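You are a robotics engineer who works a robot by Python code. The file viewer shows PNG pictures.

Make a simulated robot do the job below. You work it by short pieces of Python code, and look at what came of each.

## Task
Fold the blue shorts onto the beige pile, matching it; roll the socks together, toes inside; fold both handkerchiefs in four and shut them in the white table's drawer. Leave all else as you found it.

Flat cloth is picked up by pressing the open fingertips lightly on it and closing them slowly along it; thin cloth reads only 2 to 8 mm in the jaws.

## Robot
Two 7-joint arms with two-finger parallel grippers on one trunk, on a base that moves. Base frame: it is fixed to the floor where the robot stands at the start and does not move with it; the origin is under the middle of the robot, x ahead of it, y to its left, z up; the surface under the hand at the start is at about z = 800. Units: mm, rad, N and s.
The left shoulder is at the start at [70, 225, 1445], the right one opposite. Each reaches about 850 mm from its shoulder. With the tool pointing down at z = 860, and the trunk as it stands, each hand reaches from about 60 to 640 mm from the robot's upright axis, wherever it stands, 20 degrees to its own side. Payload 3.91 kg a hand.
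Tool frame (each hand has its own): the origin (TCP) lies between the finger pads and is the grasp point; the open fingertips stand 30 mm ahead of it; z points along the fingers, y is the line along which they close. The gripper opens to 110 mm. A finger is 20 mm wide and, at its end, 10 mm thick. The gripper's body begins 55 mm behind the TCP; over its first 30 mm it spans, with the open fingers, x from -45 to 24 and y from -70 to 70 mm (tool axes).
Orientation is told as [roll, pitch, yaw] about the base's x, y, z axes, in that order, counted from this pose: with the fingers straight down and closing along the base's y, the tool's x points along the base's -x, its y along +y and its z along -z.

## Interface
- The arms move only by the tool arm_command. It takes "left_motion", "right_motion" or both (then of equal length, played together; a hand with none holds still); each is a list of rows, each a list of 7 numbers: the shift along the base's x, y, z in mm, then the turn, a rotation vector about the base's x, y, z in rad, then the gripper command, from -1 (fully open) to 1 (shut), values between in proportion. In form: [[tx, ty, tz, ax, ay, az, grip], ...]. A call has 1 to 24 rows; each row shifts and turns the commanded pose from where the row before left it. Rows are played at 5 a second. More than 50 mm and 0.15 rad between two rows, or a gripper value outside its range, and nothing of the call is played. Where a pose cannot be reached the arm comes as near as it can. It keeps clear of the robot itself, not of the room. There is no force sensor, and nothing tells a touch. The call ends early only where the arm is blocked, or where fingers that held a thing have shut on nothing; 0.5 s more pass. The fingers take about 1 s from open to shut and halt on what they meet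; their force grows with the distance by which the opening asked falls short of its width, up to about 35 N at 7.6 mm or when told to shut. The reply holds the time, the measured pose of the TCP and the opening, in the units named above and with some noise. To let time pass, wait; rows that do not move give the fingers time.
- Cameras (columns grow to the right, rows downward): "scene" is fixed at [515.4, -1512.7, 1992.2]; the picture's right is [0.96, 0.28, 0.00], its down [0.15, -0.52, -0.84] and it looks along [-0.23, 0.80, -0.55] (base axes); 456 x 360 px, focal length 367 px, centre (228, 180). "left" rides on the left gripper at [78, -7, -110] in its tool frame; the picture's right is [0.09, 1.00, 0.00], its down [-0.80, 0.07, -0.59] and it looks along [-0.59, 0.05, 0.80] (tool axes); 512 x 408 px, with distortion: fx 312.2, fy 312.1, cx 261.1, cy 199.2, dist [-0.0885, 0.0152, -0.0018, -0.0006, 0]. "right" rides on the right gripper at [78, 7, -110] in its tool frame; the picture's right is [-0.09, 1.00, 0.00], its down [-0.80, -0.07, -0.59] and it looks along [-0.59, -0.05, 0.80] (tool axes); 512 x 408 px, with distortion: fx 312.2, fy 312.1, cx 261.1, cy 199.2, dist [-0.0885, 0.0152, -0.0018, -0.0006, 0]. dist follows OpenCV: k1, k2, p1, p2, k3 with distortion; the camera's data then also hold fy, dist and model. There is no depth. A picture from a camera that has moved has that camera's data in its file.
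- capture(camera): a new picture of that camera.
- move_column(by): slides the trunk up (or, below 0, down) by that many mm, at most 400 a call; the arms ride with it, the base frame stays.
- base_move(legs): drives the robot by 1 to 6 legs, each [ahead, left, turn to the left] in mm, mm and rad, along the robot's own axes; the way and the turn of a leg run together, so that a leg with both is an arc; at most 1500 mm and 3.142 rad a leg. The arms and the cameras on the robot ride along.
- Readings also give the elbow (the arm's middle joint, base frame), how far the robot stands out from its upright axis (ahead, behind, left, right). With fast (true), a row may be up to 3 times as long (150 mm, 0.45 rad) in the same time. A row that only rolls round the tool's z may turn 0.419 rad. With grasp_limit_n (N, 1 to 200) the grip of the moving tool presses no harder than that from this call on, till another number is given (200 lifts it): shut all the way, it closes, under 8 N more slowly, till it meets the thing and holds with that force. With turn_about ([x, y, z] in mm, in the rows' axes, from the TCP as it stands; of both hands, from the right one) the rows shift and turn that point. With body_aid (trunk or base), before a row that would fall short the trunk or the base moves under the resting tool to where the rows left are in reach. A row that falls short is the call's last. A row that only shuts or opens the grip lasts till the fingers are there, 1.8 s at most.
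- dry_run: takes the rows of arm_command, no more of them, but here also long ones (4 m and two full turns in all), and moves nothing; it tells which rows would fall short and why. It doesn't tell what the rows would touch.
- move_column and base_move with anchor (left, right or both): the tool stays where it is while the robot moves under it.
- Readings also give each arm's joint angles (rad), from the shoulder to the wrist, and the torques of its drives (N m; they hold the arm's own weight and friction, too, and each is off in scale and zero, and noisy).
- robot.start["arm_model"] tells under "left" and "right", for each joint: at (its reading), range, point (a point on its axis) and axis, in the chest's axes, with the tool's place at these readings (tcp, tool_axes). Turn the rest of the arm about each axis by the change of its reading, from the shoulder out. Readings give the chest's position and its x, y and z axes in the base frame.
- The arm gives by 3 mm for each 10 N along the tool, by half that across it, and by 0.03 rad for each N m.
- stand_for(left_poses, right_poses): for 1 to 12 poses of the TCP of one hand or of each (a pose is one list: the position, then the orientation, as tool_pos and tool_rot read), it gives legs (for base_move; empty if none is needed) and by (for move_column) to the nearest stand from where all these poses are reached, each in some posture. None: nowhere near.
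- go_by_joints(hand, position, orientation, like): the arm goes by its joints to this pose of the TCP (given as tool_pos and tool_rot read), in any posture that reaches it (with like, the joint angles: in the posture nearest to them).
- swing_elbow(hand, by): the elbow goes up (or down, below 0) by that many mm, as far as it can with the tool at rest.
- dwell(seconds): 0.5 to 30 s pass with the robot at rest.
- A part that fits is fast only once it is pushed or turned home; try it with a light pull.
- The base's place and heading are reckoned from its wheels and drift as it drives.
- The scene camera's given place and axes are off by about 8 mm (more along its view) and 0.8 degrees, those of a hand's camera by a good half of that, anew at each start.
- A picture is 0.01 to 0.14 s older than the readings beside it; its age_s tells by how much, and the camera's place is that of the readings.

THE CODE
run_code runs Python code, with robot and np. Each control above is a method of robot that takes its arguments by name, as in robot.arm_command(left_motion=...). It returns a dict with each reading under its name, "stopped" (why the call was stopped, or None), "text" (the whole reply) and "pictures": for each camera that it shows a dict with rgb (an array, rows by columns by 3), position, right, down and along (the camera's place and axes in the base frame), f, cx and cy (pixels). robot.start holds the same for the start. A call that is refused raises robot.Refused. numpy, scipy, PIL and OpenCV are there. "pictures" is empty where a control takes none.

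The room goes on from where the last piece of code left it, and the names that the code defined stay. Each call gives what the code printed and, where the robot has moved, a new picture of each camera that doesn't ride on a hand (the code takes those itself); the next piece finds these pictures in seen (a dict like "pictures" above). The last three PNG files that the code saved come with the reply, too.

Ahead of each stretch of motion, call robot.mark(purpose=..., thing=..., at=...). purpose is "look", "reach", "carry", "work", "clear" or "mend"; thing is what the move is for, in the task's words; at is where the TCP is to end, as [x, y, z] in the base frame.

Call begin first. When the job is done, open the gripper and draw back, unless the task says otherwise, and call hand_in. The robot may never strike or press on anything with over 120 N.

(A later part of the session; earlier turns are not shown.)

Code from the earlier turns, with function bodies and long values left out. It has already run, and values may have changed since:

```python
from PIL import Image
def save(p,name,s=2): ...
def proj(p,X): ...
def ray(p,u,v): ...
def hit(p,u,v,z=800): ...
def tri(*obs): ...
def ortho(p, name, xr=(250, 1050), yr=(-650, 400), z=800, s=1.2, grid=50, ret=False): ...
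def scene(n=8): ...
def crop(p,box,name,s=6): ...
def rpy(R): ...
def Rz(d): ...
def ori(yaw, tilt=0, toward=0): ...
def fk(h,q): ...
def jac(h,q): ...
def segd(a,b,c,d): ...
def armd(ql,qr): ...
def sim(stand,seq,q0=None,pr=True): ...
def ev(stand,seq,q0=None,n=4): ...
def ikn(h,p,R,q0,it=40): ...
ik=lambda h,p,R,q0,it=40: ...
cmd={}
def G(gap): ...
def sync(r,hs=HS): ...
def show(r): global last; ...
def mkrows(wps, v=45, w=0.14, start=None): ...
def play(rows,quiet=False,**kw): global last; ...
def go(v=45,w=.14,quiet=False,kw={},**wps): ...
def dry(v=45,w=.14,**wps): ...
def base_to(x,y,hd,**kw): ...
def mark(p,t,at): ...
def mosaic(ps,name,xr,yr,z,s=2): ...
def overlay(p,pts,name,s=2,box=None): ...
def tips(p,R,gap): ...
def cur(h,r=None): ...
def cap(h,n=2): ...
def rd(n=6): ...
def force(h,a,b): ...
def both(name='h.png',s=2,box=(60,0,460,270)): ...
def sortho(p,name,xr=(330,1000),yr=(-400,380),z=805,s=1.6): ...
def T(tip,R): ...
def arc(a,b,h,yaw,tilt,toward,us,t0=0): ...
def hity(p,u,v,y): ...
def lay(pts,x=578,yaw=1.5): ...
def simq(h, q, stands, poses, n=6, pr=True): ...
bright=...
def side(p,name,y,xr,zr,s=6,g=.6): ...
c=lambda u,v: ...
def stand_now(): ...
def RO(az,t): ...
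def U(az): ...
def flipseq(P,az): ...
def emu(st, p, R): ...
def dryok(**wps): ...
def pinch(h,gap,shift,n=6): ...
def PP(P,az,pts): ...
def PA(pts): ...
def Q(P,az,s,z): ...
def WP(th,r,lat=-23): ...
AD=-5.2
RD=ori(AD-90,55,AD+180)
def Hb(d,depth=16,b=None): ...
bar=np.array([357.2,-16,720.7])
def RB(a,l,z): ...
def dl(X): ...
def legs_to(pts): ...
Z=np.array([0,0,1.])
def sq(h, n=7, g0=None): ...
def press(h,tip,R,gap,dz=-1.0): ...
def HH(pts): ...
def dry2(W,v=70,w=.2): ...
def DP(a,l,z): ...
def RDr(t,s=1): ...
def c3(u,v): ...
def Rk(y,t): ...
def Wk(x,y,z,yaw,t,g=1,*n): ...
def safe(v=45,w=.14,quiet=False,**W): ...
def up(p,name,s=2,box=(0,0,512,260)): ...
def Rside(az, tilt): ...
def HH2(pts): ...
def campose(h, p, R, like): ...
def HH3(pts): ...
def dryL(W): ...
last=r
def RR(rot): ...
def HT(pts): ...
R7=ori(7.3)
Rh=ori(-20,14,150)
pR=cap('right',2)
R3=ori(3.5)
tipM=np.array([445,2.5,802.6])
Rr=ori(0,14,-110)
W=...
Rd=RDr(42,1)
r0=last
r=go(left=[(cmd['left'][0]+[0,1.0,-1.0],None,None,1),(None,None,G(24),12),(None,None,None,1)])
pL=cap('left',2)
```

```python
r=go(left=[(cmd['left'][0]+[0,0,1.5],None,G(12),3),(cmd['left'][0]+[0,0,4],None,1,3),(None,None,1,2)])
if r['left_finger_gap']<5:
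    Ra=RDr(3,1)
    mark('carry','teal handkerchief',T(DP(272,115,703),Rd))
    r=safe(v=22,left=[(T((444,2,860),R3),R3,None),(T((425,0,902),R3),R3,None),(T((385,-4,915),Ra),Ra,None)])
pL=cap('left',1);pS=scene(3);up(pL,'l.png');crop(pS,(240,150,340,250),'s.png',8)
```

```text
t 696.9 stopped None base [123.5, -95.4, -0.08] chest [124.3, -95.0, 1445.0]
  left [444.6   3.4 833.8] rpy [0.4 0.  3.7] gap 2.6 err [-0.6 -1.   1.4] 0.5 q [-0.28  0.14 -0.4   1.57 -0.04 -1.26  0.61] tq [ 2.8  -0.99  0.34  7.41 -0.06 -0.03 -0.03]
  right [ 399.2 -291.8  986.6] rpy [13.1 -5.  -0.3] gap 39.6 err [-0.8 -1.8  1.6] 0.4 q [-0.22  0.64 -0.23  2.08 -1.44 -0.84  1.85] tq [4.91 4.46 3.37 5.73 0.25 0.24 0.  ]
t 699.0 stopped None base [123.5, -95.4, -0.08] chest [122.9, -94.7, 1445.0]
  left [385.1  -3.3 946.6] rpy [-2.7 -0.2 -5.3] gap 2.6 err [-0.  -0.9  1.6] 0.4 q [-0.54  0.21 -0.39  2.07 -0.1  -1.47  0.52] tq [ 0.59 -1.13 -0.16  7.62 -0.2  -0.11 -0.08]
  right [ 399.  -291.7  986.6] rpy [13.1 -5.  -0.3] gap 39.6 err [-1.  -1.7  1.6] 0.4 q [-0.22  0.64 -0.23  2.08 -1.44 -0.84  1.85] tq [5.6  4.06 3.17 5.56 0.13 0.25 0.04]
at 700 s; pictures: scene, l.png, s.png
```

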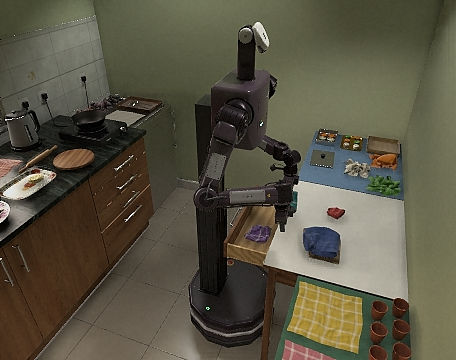

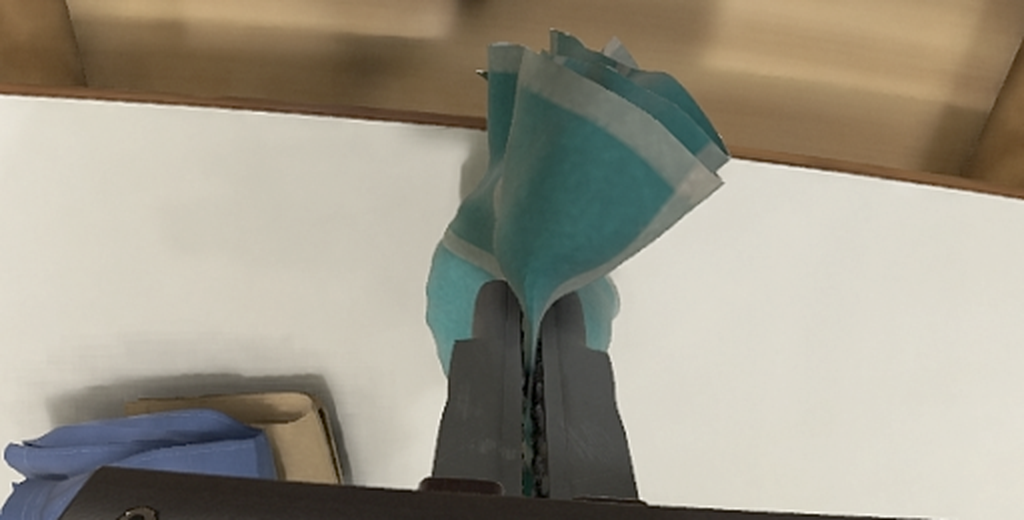

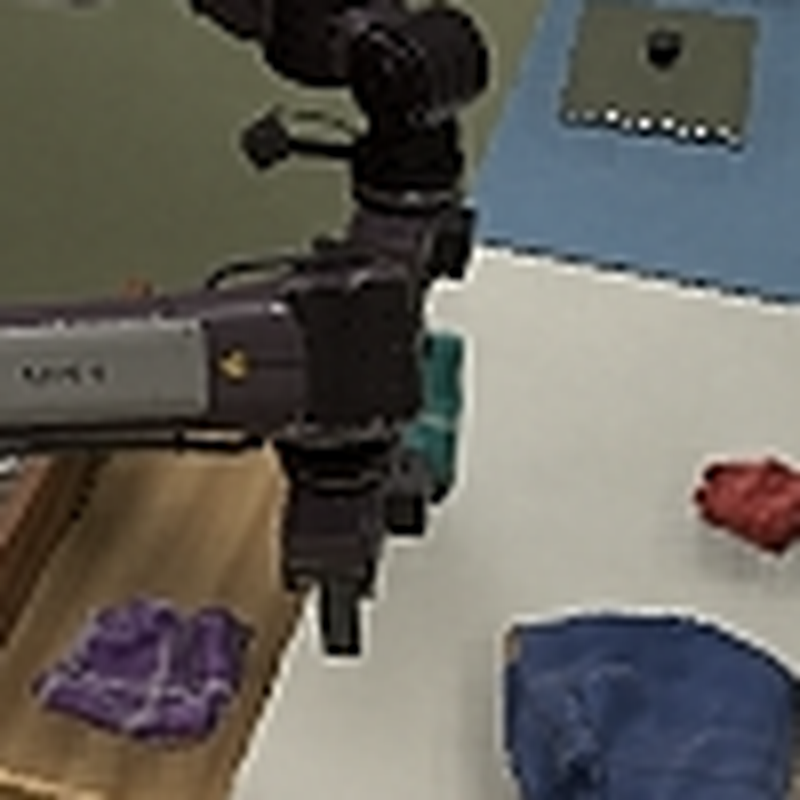

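```python
Ra=RDr(16,1);Rb=RDr(32,1)
r=safe(v=30,left=[(T(DP(305,24,905),Ra),Ra,None),(T(DP(274,20,860),Rb),Rb,None),(T(DP(270,24,805),Rd),Rd,None)])
pL=cap('left',1);pS=scene(3);up(pL,'l.png');crop(pS,(220,170,320,270),'s.png',8)
ortho(bright(pL,.8),'o1.png',(150,400),(-200,300),690,2,50)
```

```text
t 703.1 stopped None base [123.5, -95.4, -0.08] chest [124.0, -93.8, 1445.3]
  left [273.3  19.4 829.5] rpy [-41.5   0.1  -5.2] gap 2.6 err [ 0.4 -0.   2.2] 0.5 q [-0.63  0.38 -0.12  1.56 -0.97 -0.32  0.94] tq [-2.84  2.46  0.95  5.53 -0.8   0.45  0.05]
  right [ 399.5 -290.9  986.6] rpy [13.1 -5.  -0.3] gap 39.6 err [-0.5 -0.9  1.6] 0.4 q [-0.22  0.64 -0.23  2.08 -1.44 -0.84  1.85] tq [ 4.7   5.12  3.38  6.09  0.31  0.14 -0.02]
at 704 s; pictures: scene, l.png, s.png, o1.png
```

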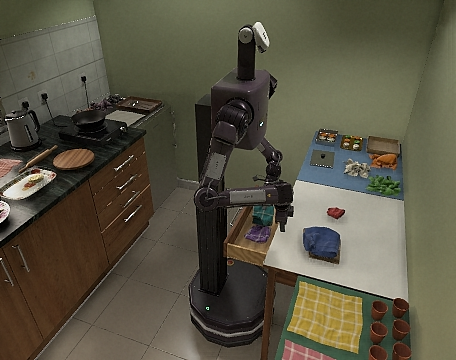

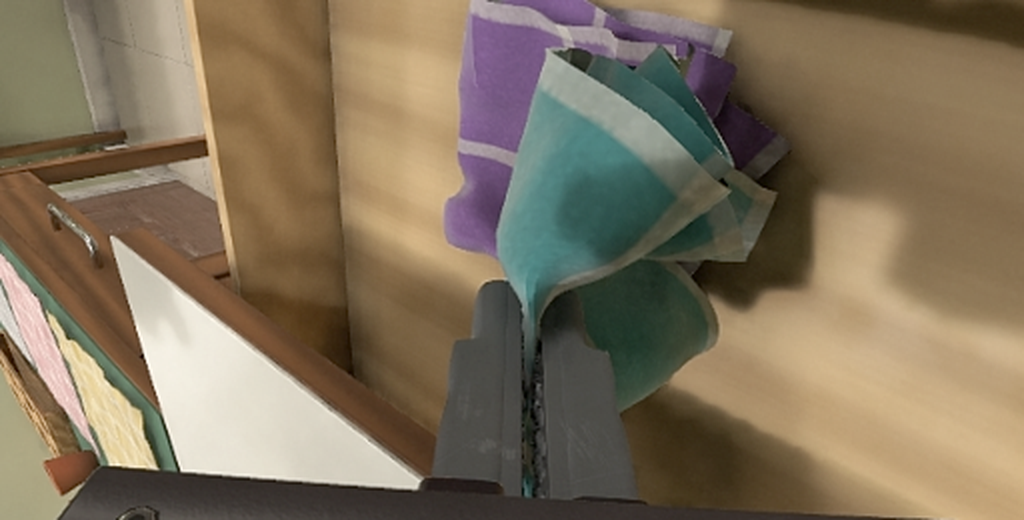

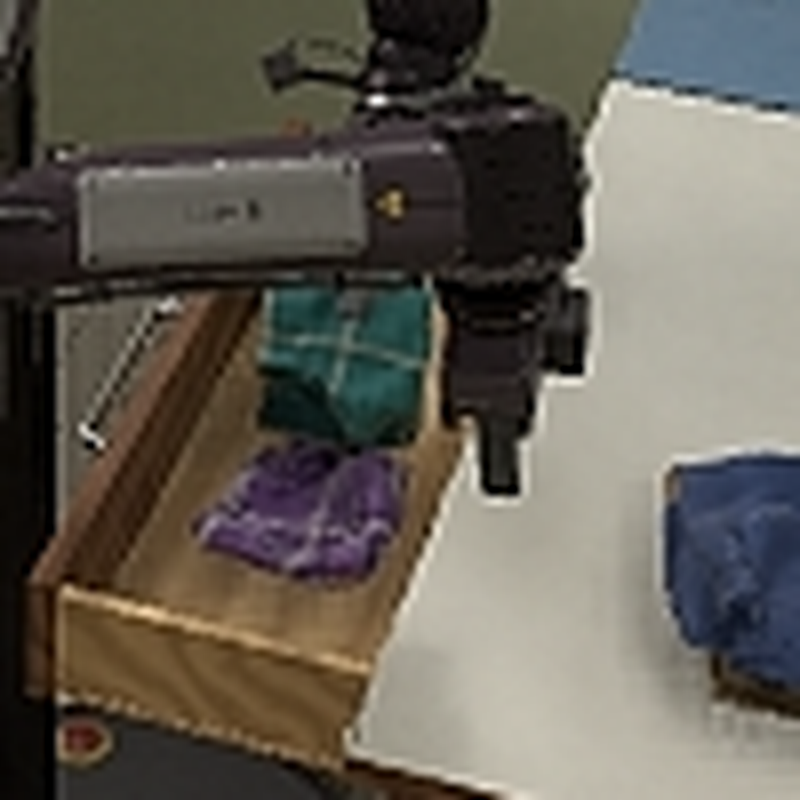

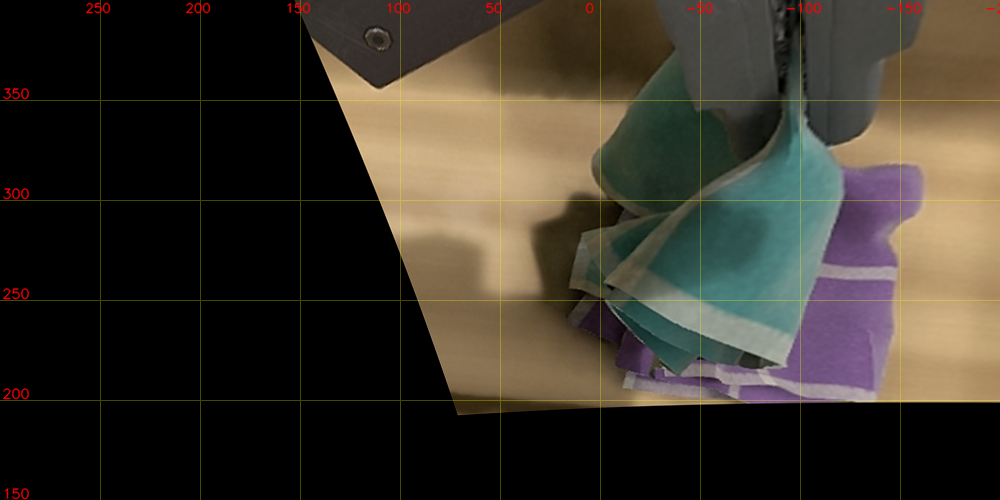

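```python
Re=RDr(46,1)
r=safe(v=20,left=[(T(DP(270,26,775),Re),Re,None),(T(DP(270,62,755),Re),Re,None),(T(DP(270,88,738),Rd),Rd,None)])
pL=cap('left',1);pS=scene(3);up(pL,'l.png');crop(pS,(220,170,320,270),'s.png',8)
```

```text
t 705.5 stopped None base [123.5, -95.4, -0.08] chest [123.7, -93.9, 1445.3]
  left [278.3  82.7 761.5] rpy [-41.7  -0.1  -5. ] gap 2.6 err [-0.4 -0.5  1.2] 0.4 q [-0.44  0.43 -0.15  1.13 -0.99 -0.12  0.76] tq [-1.56  4.83  2.02  4.06 -1.24  0.34  0.04]
  right [ 399.2 -291.1  986.7] rpy [13.1 -5.  -0.2] gap 39.6 err [-0.8 -1.1  1.7] 0.4 q [-0.22  0.64 -0.23  2.08 -1.44 -0.84  1.85] tq [ 5.37  4.84  3.3   5.72  0.2   0.25 -0.01]
at 706 s; pictures: scene, l.png, s.png
```

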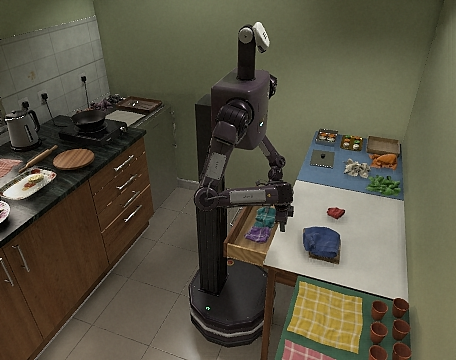

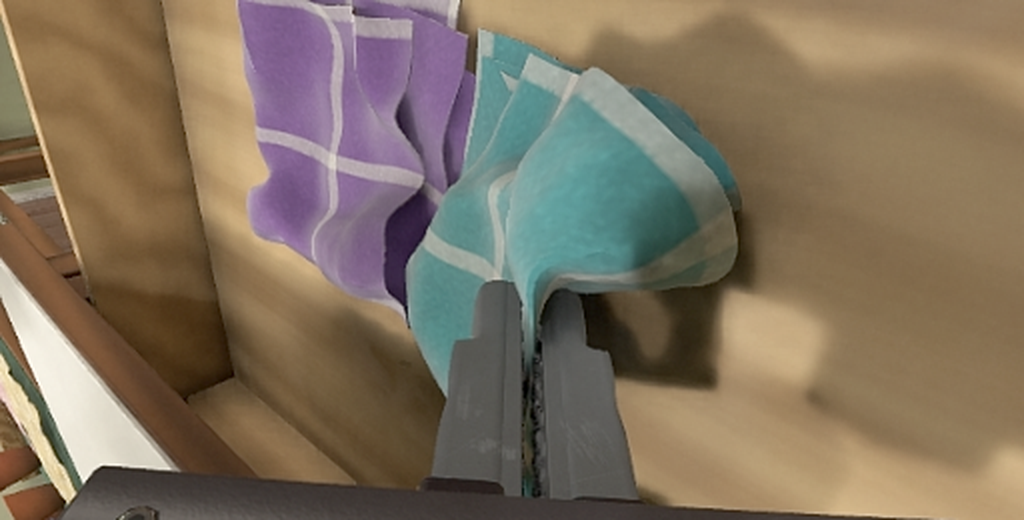

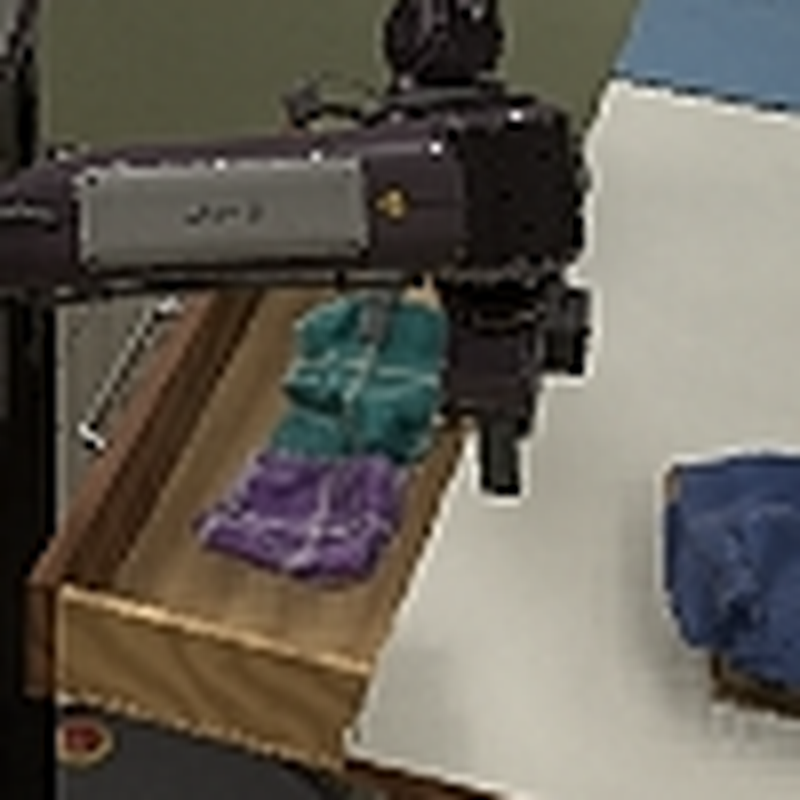

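```python
r=safe(v=16,left=[(T(DP(270,112,720),Rd),Rd,None),(T(DP(270,130,703),Rd),Rd,None,3)])
pL=cap('left',1);pS=scene(3);up(pL,'l.png');crop(pS,(220,170,320,270),'s.png',8)
```

```text
t 707.5 stopped None base [123.5, -95.4, -0.08] chest [123.9, -93.6, 1445.3]
  left [282.  124.5 726.5] rpy [-41.7  -0.1  -5. ] gap 2.6 err [-0.5 -0.5  1.2] 0.4 q [-0.26  0.44 -0.22  0.79 -1.02  0.01  0.61] tq [ 0.08  5.46  1.69  2.51 -1.19  0.26  0.02]
  right [ 399.3 -290.9  986.7] rpy [13.1 -5.  -0.2] gap 39.6 err [-0.7 -0.9  1.7] 0.4 q [-0.22  0.64 -0.23  2.08 -1.44 -0.84  1.85] tq [5.24 4.61 3.23 5.71 0.2  0.2  0.01]
at 708 s; pictures: scene, l.png, s.png
```

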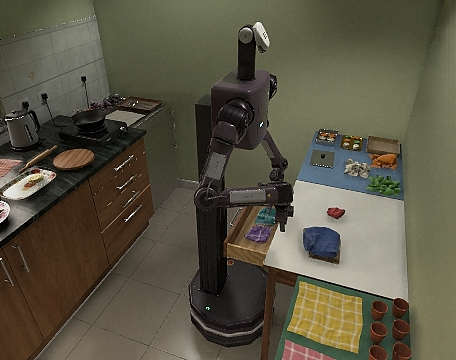

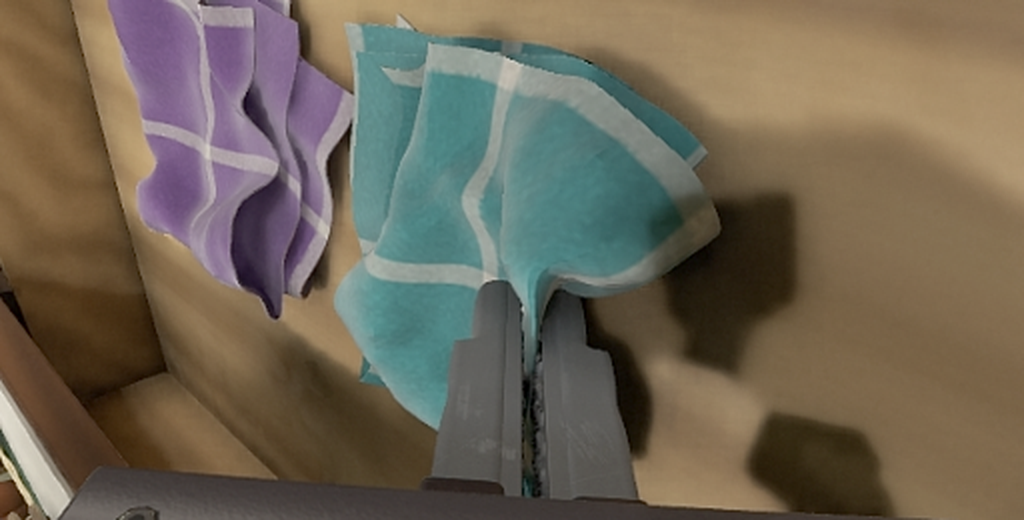

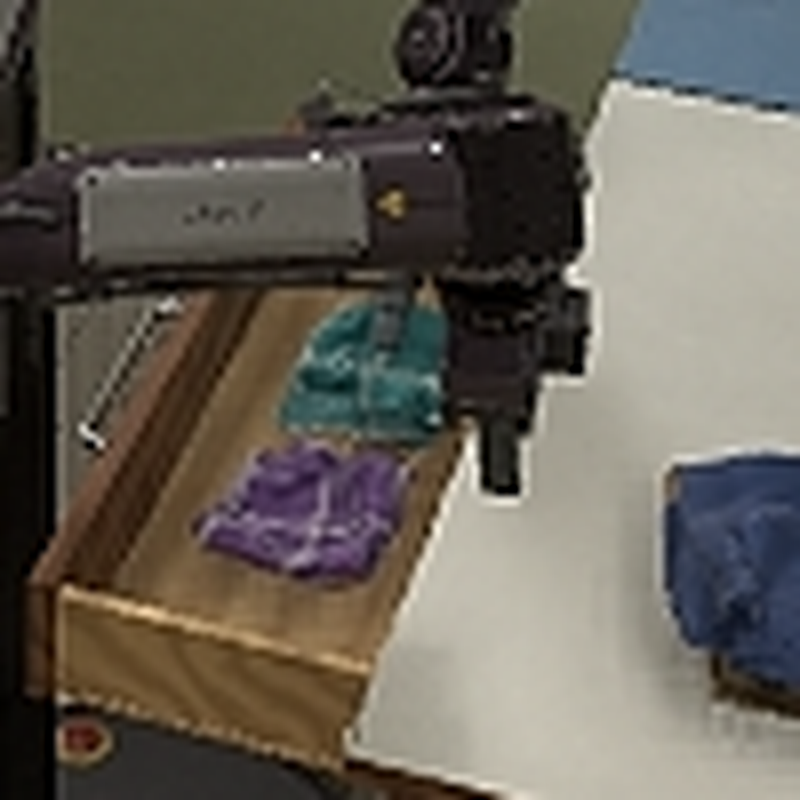

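```python
q=campose('left',(273.3,19.4,829.5),Rd,pL)
b=hit(q,170.5,100,686);print('right wall foot',dl(b))
d=ray(q,112,100);n=U(AD+90);s=((b-q['position'])@n)/(d@n);print('top',q['position']+s*d)
print(pS['position'])
for uv in [(220+60/8,170+590/8),(220+365/8,170+665/8)]: print(hit(pS,*uv,760).round(),dl(hit(pS,*uv,760)))
```

```text
right wall foot [ 339.  -240.8]
top [ 299.48 -269.01  764.75]
[  515.4 -1512.7  1992.2]
[ 143. -246.  760.] [ 164.3 -231.7]
[ 333. -256.  760.] [ 354.7 -225.3]
at 708 s; pictures: none, as the robot has not moved
```

```python
p0=cmd['left'][0].copy()-6*U(AD+90);zt=Rd[:,2]
mark('clear','teal handkerchief',T(DP(235,60,850),RDr(10,1)))
Ru=ori(AD,12,AD+110)
W=dict(left=[(p0-Z*1,None,G(20),4),(None,None,None,2),(p0-zt*18+Z*3,None,None,2),(p0-zt*32+Z*11,None,None,2),(p0-zt*52+Z*20,None,None,2),(p0-zt*62+Z*60,RDr(32,1),None),(T(DP(250,80,850),Ru),Ru,G(70))])
r=safe(v=30,**W)
pL=cap('left',3);pS=scene(6);up(pL,'l.png');crop(pS,(220,170,320,270),'s.png',8)
ortho(bright(pL,.8),'o1.png',(150,400),(-170,200),694,2.8,50)
```

```text
t 711.7 stopped None base [123.5, -95.4, -0.08] chest [123.0, -93.9, 1445.0]
  left [254.5  62.2 880.9] rpy [-10.9  -4.   -4.6] gap 70.0 err [-0.1 -0.8  1.6] 0.5 q [-0.98  0.44 -0.23  2.05 -0.26 -0.83  0.7 ] tq [-4.64  1.89  0.1   6.31 -0.32  0.2   0.05]
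  right [ 399.1 -291.1  986.7] rpy [13.1 -5.  -0.3] gap 39.6 err [-0.9 -1.1  1.7] 0.4 q [-0.22  0.64 -0.23  2.08 -1.44 -0.84  1.85] tq [4.68 4.68 3.32 5.97 0.25 0.22 0.  ]
at 712 s; pictures: scene, l.png, s.png, o1.png
```

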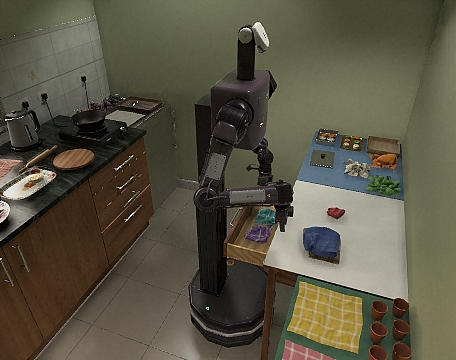

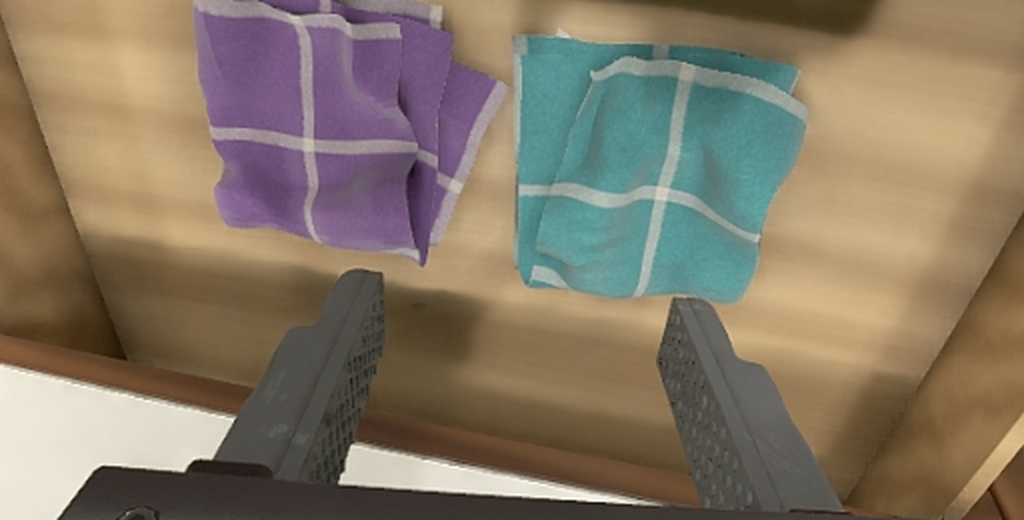

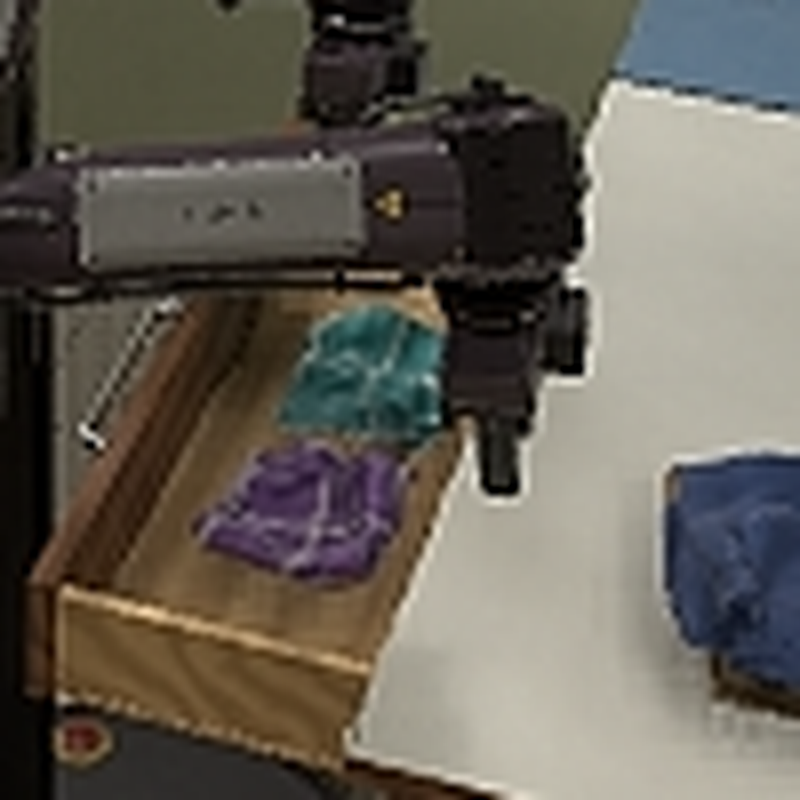

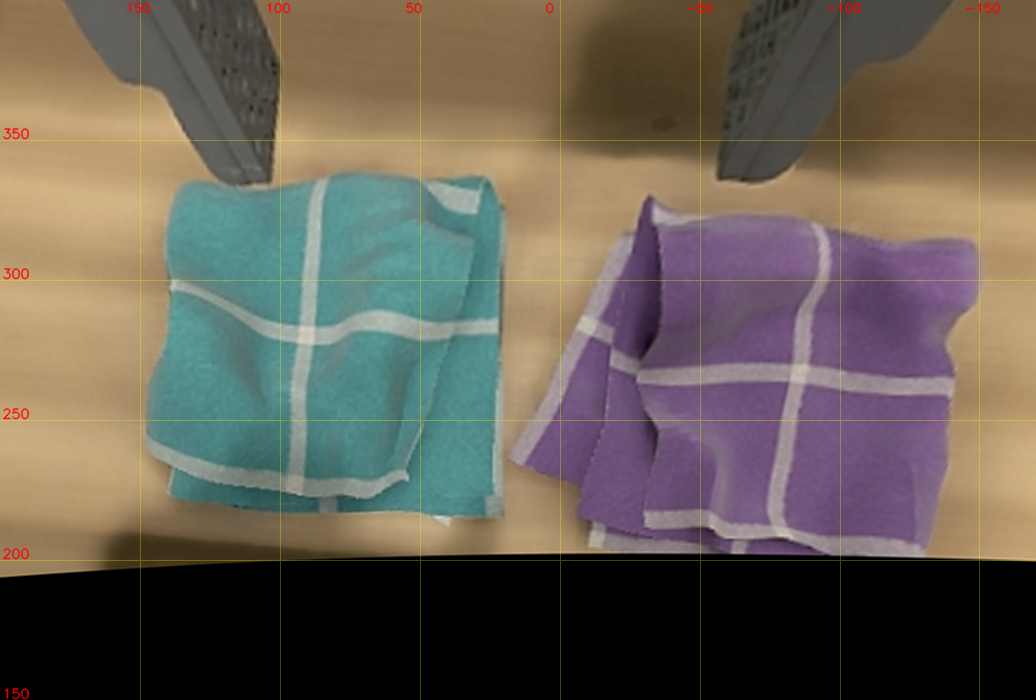

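```python
print(RD.round(2),Hb(248,17),Hb(0,17))
mark('reach',"white table's drawer",Hb(248,17))
r=base_to(-70,-150,-4.9);last=r
pL=cap('left',3);up(pL,'l.png')
pre=Hb(248,17)-RD[:,2]*70
dryL(dict(left=[(pre+Z*50,ori(AD-55,35,AD+170),None),(pre,RD,None),(Hb(248,17),RD,None),(Hb(120,17),RD,None),(Hb(0,17),RD,None),(Hb(0,17)-RD[:,2]*80,RD,None)]))
```

```text
[[ 0.09  0.57  0.82]
 [ 1.   -0.05 -0.07]
 [ 0.    0.82 -0.57]] [ 99.62   7.44 728.16] [346.59 -15.03 728.16]
t 713.5 stopped None base [-70.8, -149.3, -0.085] chest [-63.5, -146.9, 1445.0]
  left [ 68.2   8.2 880.2] rpy [-10.9  -3.9  -5.1] gap 70.0 err [0. 0. 0.] 0.0 q [-0.98  0.44 -0.23  2.05 -0.27 -0.83  0.7 ] tq [-6.04  1.48 -0.46  6.6  -0.36  0.17  0.01]
  right [ 209.6 -346.6  986. ] rpy [13.1 -4.9 -0.8] gap 39.6 err [0. 0. 0.] 0.0 q [-0.22  0.64 -0.23  2.08 -1.44 -0.84  1.85] tq [3.94 5.08 3.37 5.93 0.1  0.18 0.03]
6 every row is in reach
at 714 s; pictures: scene, l.png
```

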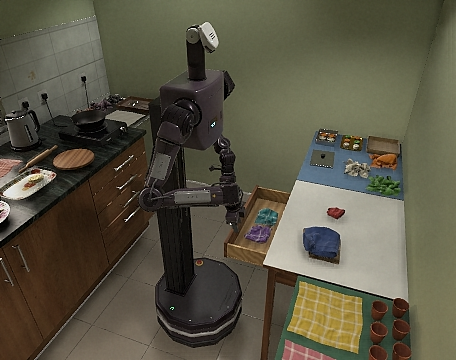

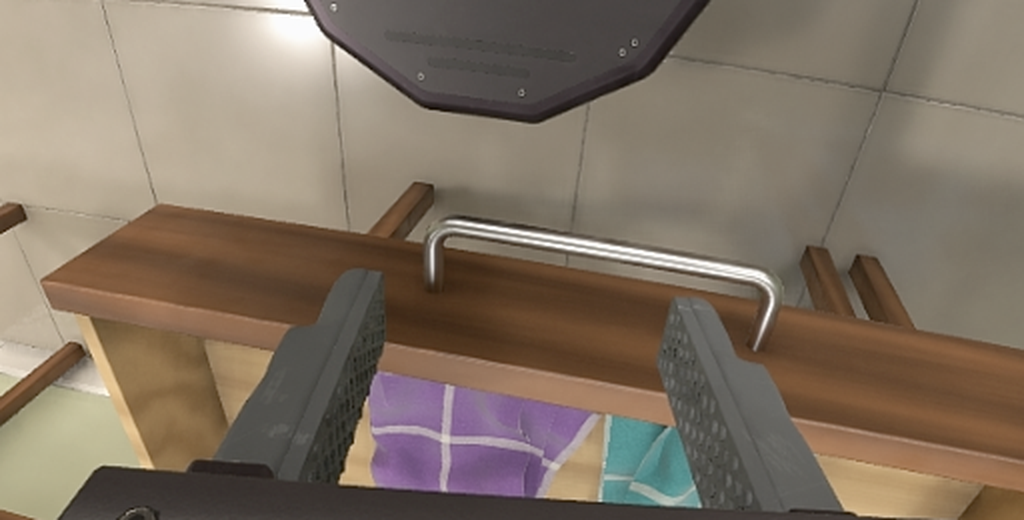

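```python
a1=hit(pL,230,113.3,720.7);a2=hit(pL,376,137.3,720.7);e1=hit(pL,216.5,130,720.7);e2=hit(pL,386,152,720.7)
print(a1,a2,dl(a1),dl(a2),dl(e1),dl(e2),np.degrees(np.arctan2(*(a2-a1)[[1,0]]))-90, bar, dl(bar))
an=(dl(a1)[0]+dl(a2)[0])/2;ln=(dl(e1)[1]+dl(e2)[1])/2
barN=DP(an,ln,720.7);print(barN)
print('front top edge',dl(hit(pL,195,173,772)),dl(hit(pL,330,196,772)))
g0=T(barN+RD[:,2]*17,RD);pre=g0-RD[:,2]*55
r=safe(v=35,left=[(pre+Z*55+[-5,0,0],ori(AD-55,35,AD+170),G(45)),(pre,RD,G(40))])
pL=cap('left',3);up(pL,'l.png');print(proj(pL,barN))
```

```text
[105.7  -54.21 720.7 ] [118.    80.37 720.7 ] [110.2 -44.4] [110.2  90.7] [129.9 -57.8] [123.  103.9] -5.22310023489041 [357.2 -16.  720.7] [357.2  16.4]
[111.84  12.97 720.7 ]
front top edge [147.1 -61.8] [145.5  57.8]
t 717.8 stopped None base [-70.9, -149.3, -0.085] chest [-68.5, -148.2, 1445.0]
  left [ 53.4  18.2 759.7] rpy [ 54.9  -0.2 -95.6] gap 39.2 err [-3.   0.2 -0. ] 0.5 q [-0.56  0.21 -0.89  0.86  0.98  0.4  -0.79] tq [-6.44  0.21 -1.36  2.54  1.15  0.46 -0.02]
  right [ 205.9 -347.6  986.7] rpy [13.1 -5.  -0.8] gap 39.6 err [-3.7 -1.   0.7] 0.1 q [-0.22  0.64 -0.23  2.08 -1.44 -0.84  1.85] tq [ 5.01  4.62  3.47  5.77  0.22  0.19 -0.02]
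[265.48 126.7 ]
at 718 s; pictures: scene, l.png
```

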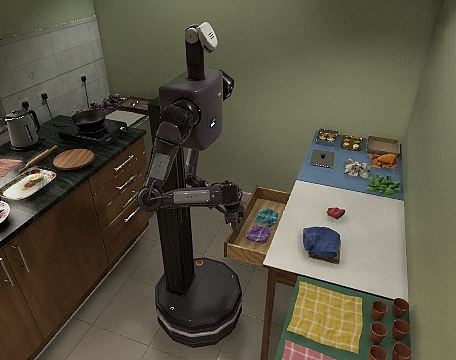

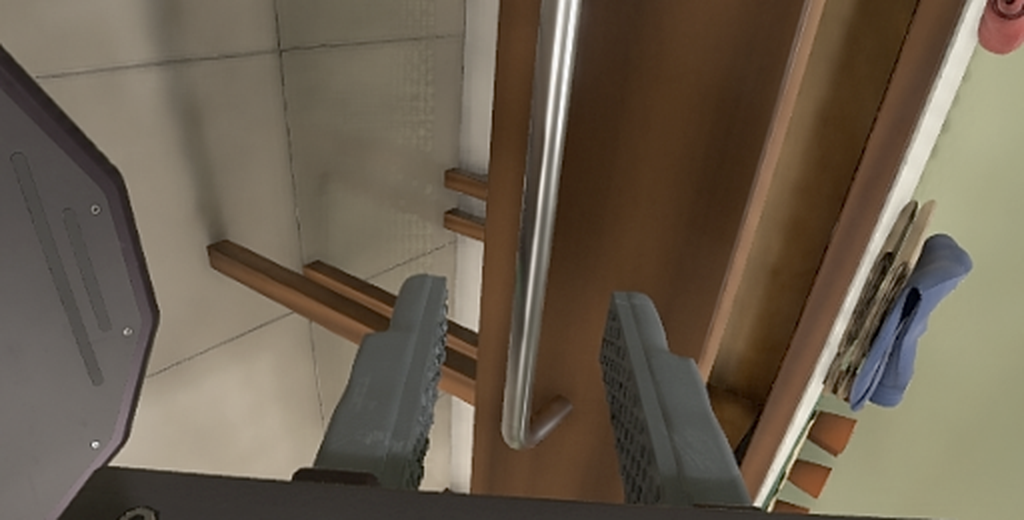

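```python
g0=T(barN+RD[:,2]*16+RD[:,1]*1.2,RD)+[2,0,0]
r=safe(v=22,left=[(g0,RD,G(32)),(None,None,1,4),(None,None,1,2)])
r0=r
if r and 5<r['left_finger_gap']<16:
    ua=U(AD);mark('work',"white table's drawer",g0+ua*247)
    r=safe(v=22,left=[(g0+ua*8,None,None),(g0+ua*22,None,None),(g0+ua*210,None,None),(g0+ua*226,None,None),(g0+ua*235,None,None)])
    print(force('left',r0,r))
    pL=cap('left',2);up(pL,'l.png');pS=scene(4);crop(pS,(230,170,330,290),'s.png',7)
```

```text
t 720.3 stopped None base [-70.9, -149.3, -0.085] chest [-67.8, -148.5, 1445.0]
  left [100.8  14.6 730.2] rpy [ 54.9  -0.3 -95.4] gap 9.7 err [-2.3  0.7  0.5] 0.4 q [-0.43  0.13 -0.84  0.68  0.9   0.43 -0.78] tq [-5.94 -0.63 -0.93  1.19  1.    0.2  -0.08]
  right [ 206.4 -347.8  986.5] rpy [13.1 -5.  -0.8] gap 39.6 err [-3.2 -1.2  0.5] 0.1 q [-0.22  0.64 -0.23  2.08 -1.44 -0.84  1.85] tq [5.1  4.71 3.3  5.76 0.21 0.21 0.02]
t 723.4 stopped None base [-70.9, -149.3, -0.085] chest [-68.7, -148.1, 1445.0]
  left [329.4  -5.5 730.4] rpy [ 54.8  -0.3 -95.3] gap 9.7 err [-7.7  1.9  0.7] 0.4 q [-0.04  0.13 -0.81  0.65  0.59  0.17 -0.85] tq [ 6.95 -1.92  0.78  4.11  0.4   0.39 -0.15]
  right [ 205.8 -347.5  986.7] rpy [13.1 -5.1 -0.8] gap 39.6 err [-3.8 -0.9  0.7] 0.2 q [-0.22  0.64 -0.23  2.08 -1.44 -0.84  1.85] tq [5.43 4.46 3.39 5.72 0.16 0.26 0.02]
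[ 26.94  -3.12 -20.4 ]
at 723 s; pictures: scene, l.png, s.png
```

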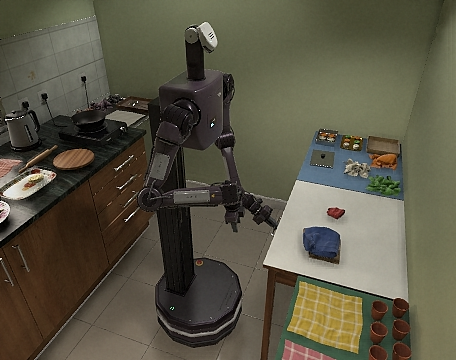

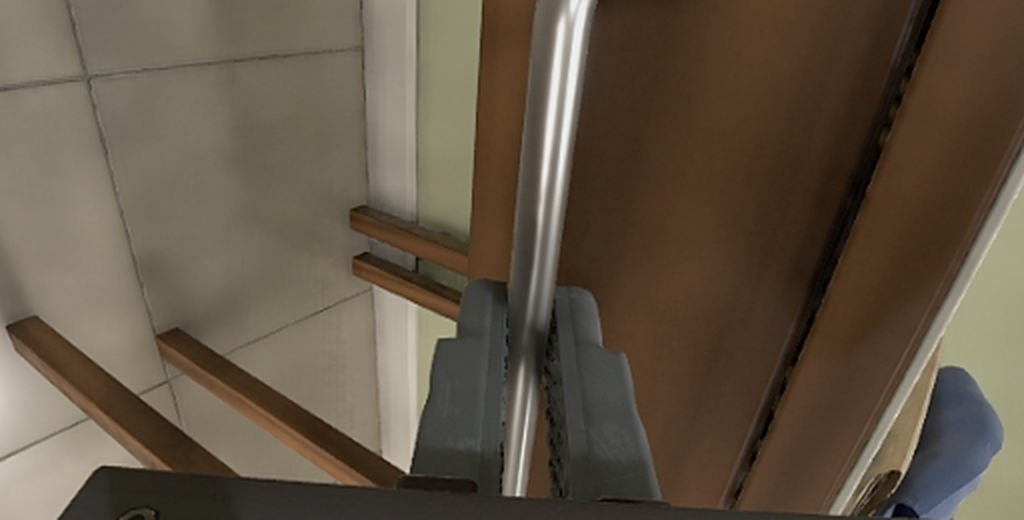

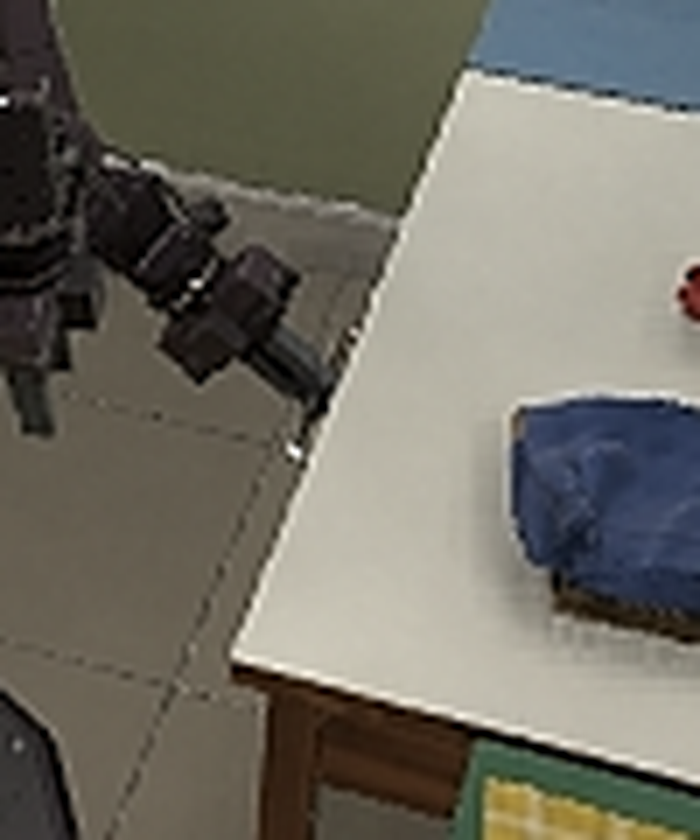

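```python
r1=last;pa=np.array(last['left_tool_pos'])
for st in (14,4,4,4,4):
    r=go(v=7,quiet=True,left=[(cmd['left'][0]+ua*st,None,None)])
    pb=np.array(r['left_tool_pos']);f=force('left',r1,r);adv=(pb-pa)@ua;pa=pb
    print(st,'adv %.1f'%adv,'lag %.1f'%((cmd['left'][0]-pb)@ua),f.round(1),pb,r['stopped'])
    if r['stopped'] or f@ua>8 or adv<0.5*st: break
pL=cap('left',2);up(pL,'l.png')
```

```text
14 adv 14.9 lag 7.0 [-1.7 -0.2  2.3] [344.2  -6.8 730.5] None
4 adv 2.7 lag 8.3 [ 2.8 -0.3 -1.6] [346.9  -7.  730.4] None
4 adv 0.0 lag 12.3 [ 6.6 -0.3 -1.5] [346.9  -7.  730.4] None
at 725 s; pictures: scene, l.png
```

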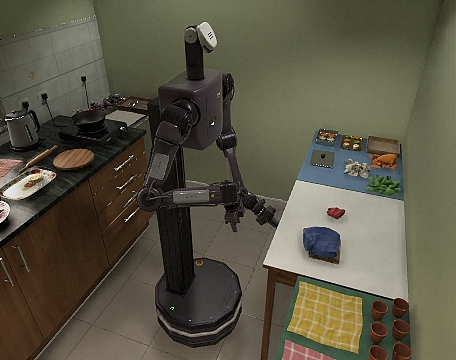

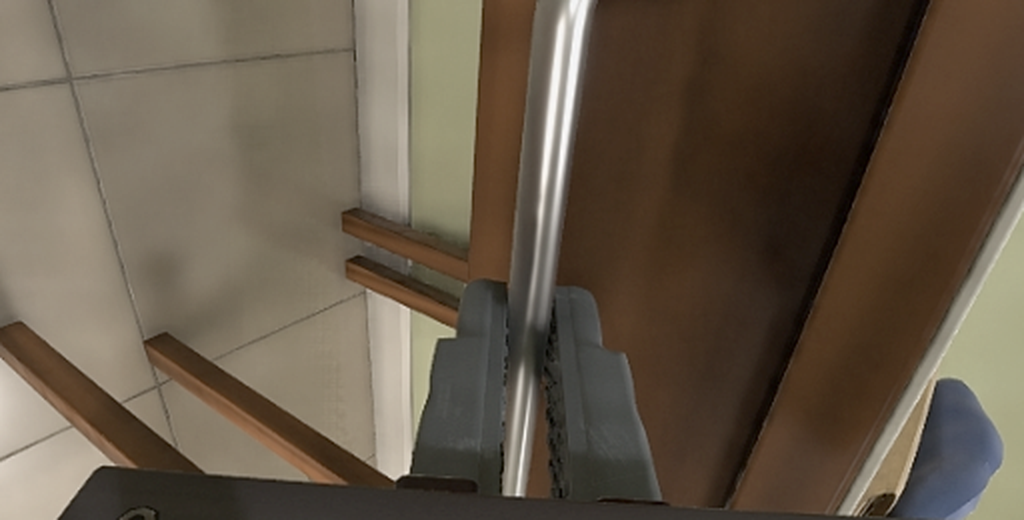

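```python
pc=cmd['left'][0]-ua*8
mark('clear',"white table's drawer",(210,90,930))
W=dict(left=[(pc,None,None,2),(None,None,G(34),3),(None,None,None,1),(pc-RD[:,2]*60,None,None),(pc-RD[:,2]*130+Z*20,RD,G(70)),((205,70,930),ori(AD-50,35,AD+175),G(110))],right=[None,None,None,None,None,(None,None,G(110))])
r=safe(v=35,**W)
pL=cap('left',3);pR=cap('right',3);pS=scene(8)
crop(bright(pL,.8),(0,0,512,300),'l.png',2);crop(pS,(230,170,410,300),'s.png',6);up(pR,'r.png')
```

```text
t 729.7 stopped None base [-70.9, -149.3, -0.085] chest [-67.5, -147.0, 1444.8]
  left [201.3  70.3 930.2] rpy [ 26.3 -24.3 -60.8] gap 109.8 err [-3.7  0.3  0.2] 0.4 q [-0.81  0.91 -0.52  2.09  0.43 -0.53 -0.15] tq [-2.2   4.06  1.57  6.49  0.78  0.38 -0.05]
  right [ 206.3 -345.5  986.5] rpy [13.3 -5.2 -0.8] gap 109.8 err [-3.3  1.1  0.5] 0.3 q [-0.23  0.64 -0.23  2.08 -1.43 -0.84  1.84] tq [5.55 4.1  3.09 6.01 0.24 0.14 0.02]
at 730 s; pictures: scene, l.png, s.png, r.png
```

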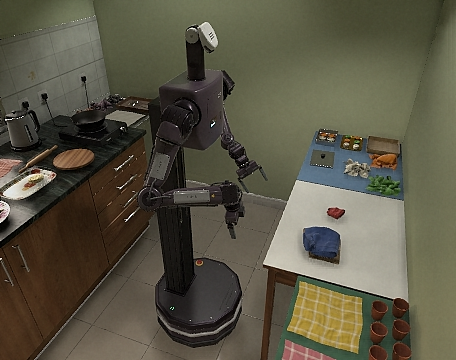

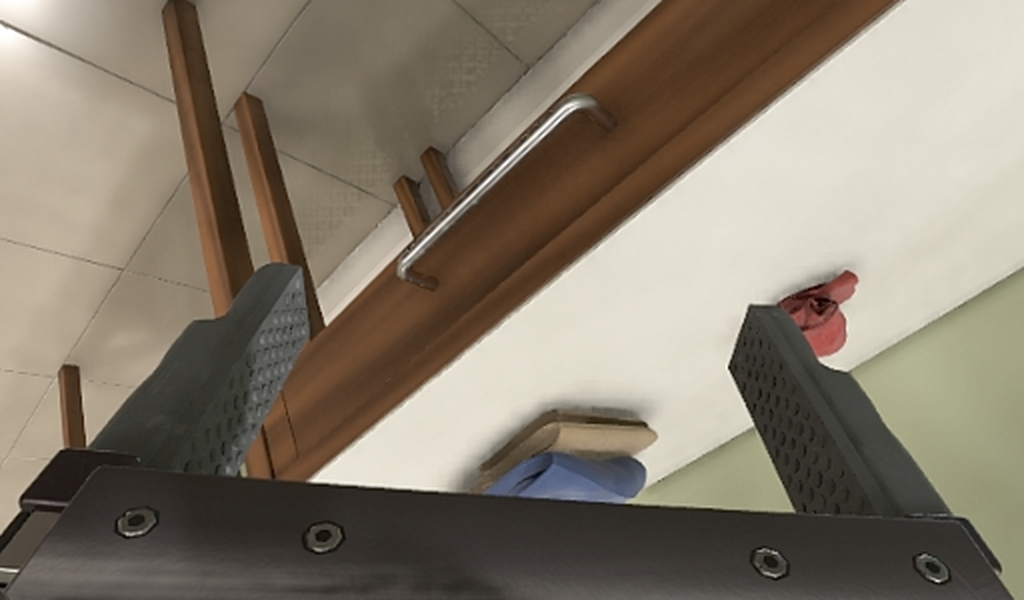

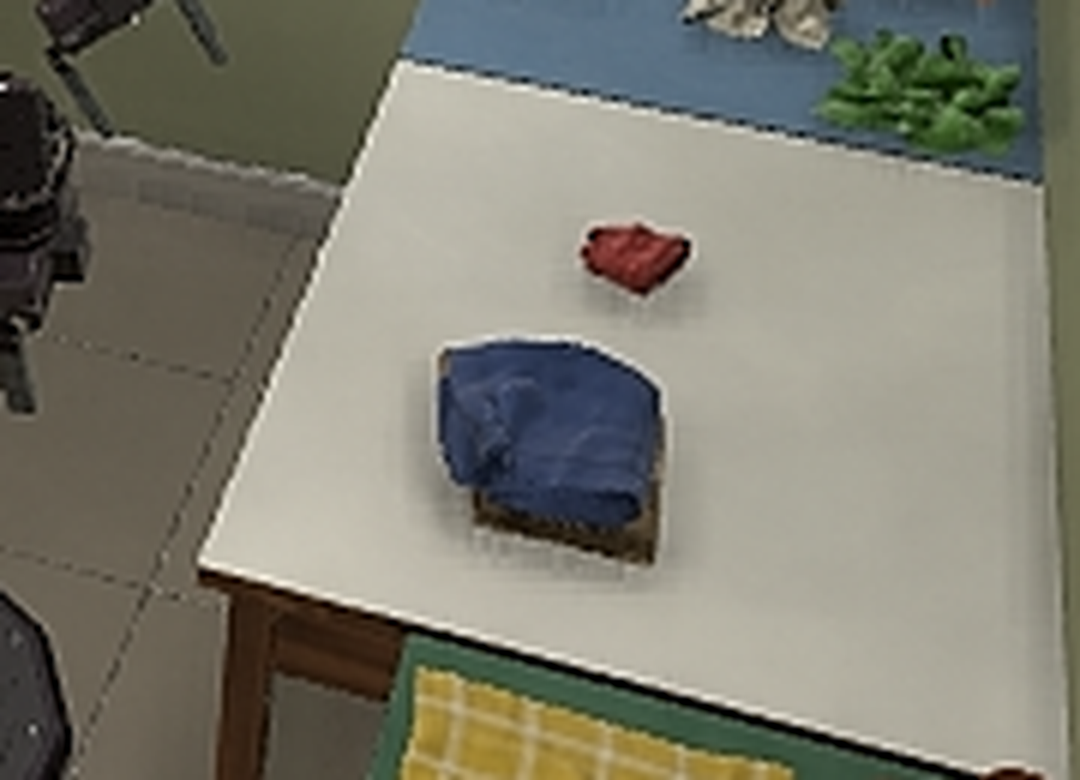

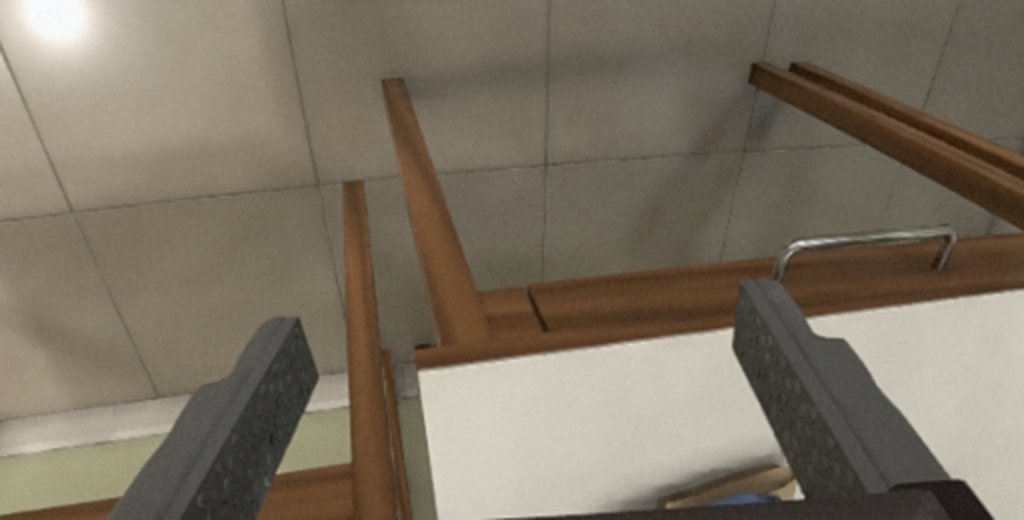

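```python
s0=robot.start['pictures']['scene']['rgb'];s1=scene(8)['rgb']
im=np.concatenate([s0[110:360,230:440],s1[110:360,230:440]],1)
Image.fromarray(im).resize((im.shape[1]*3,im.shape[0]*3),Image.LANCZOS).save('cmp.png')
```

```text
at 730 s; pictures: cmp.png
```

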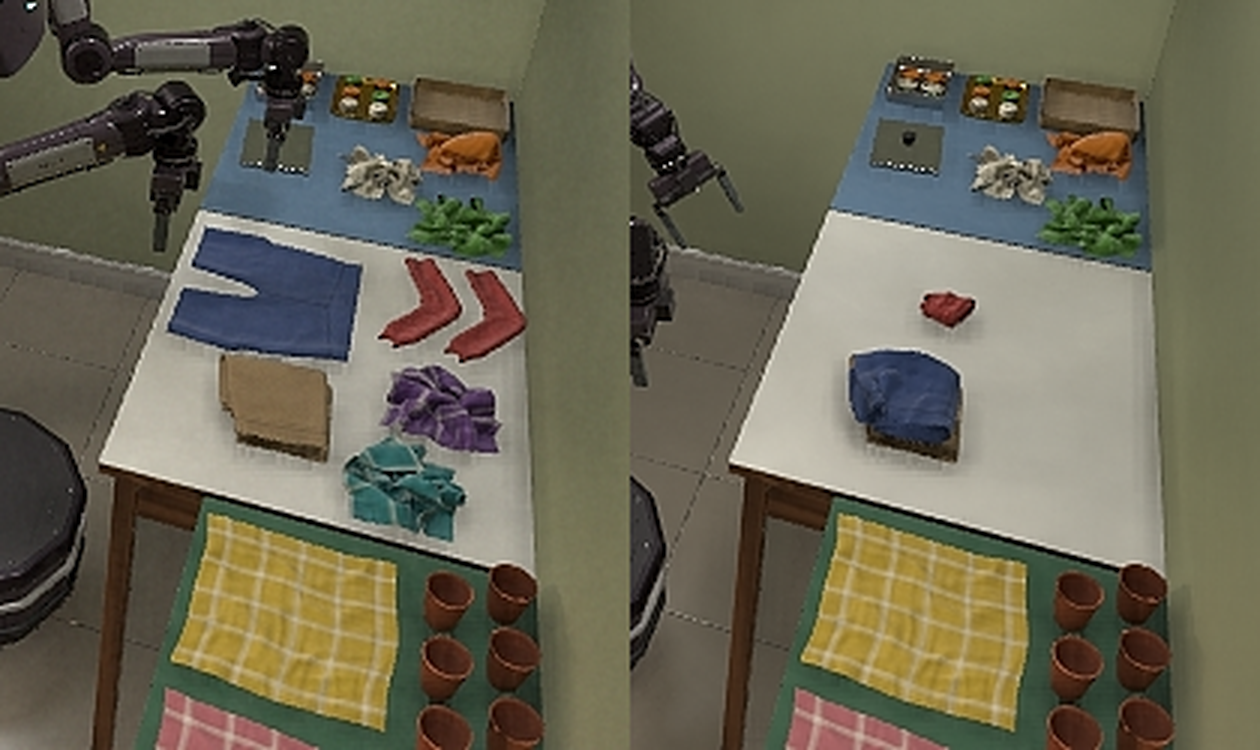

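Request:
hand_in()

```text
Handed in.
```

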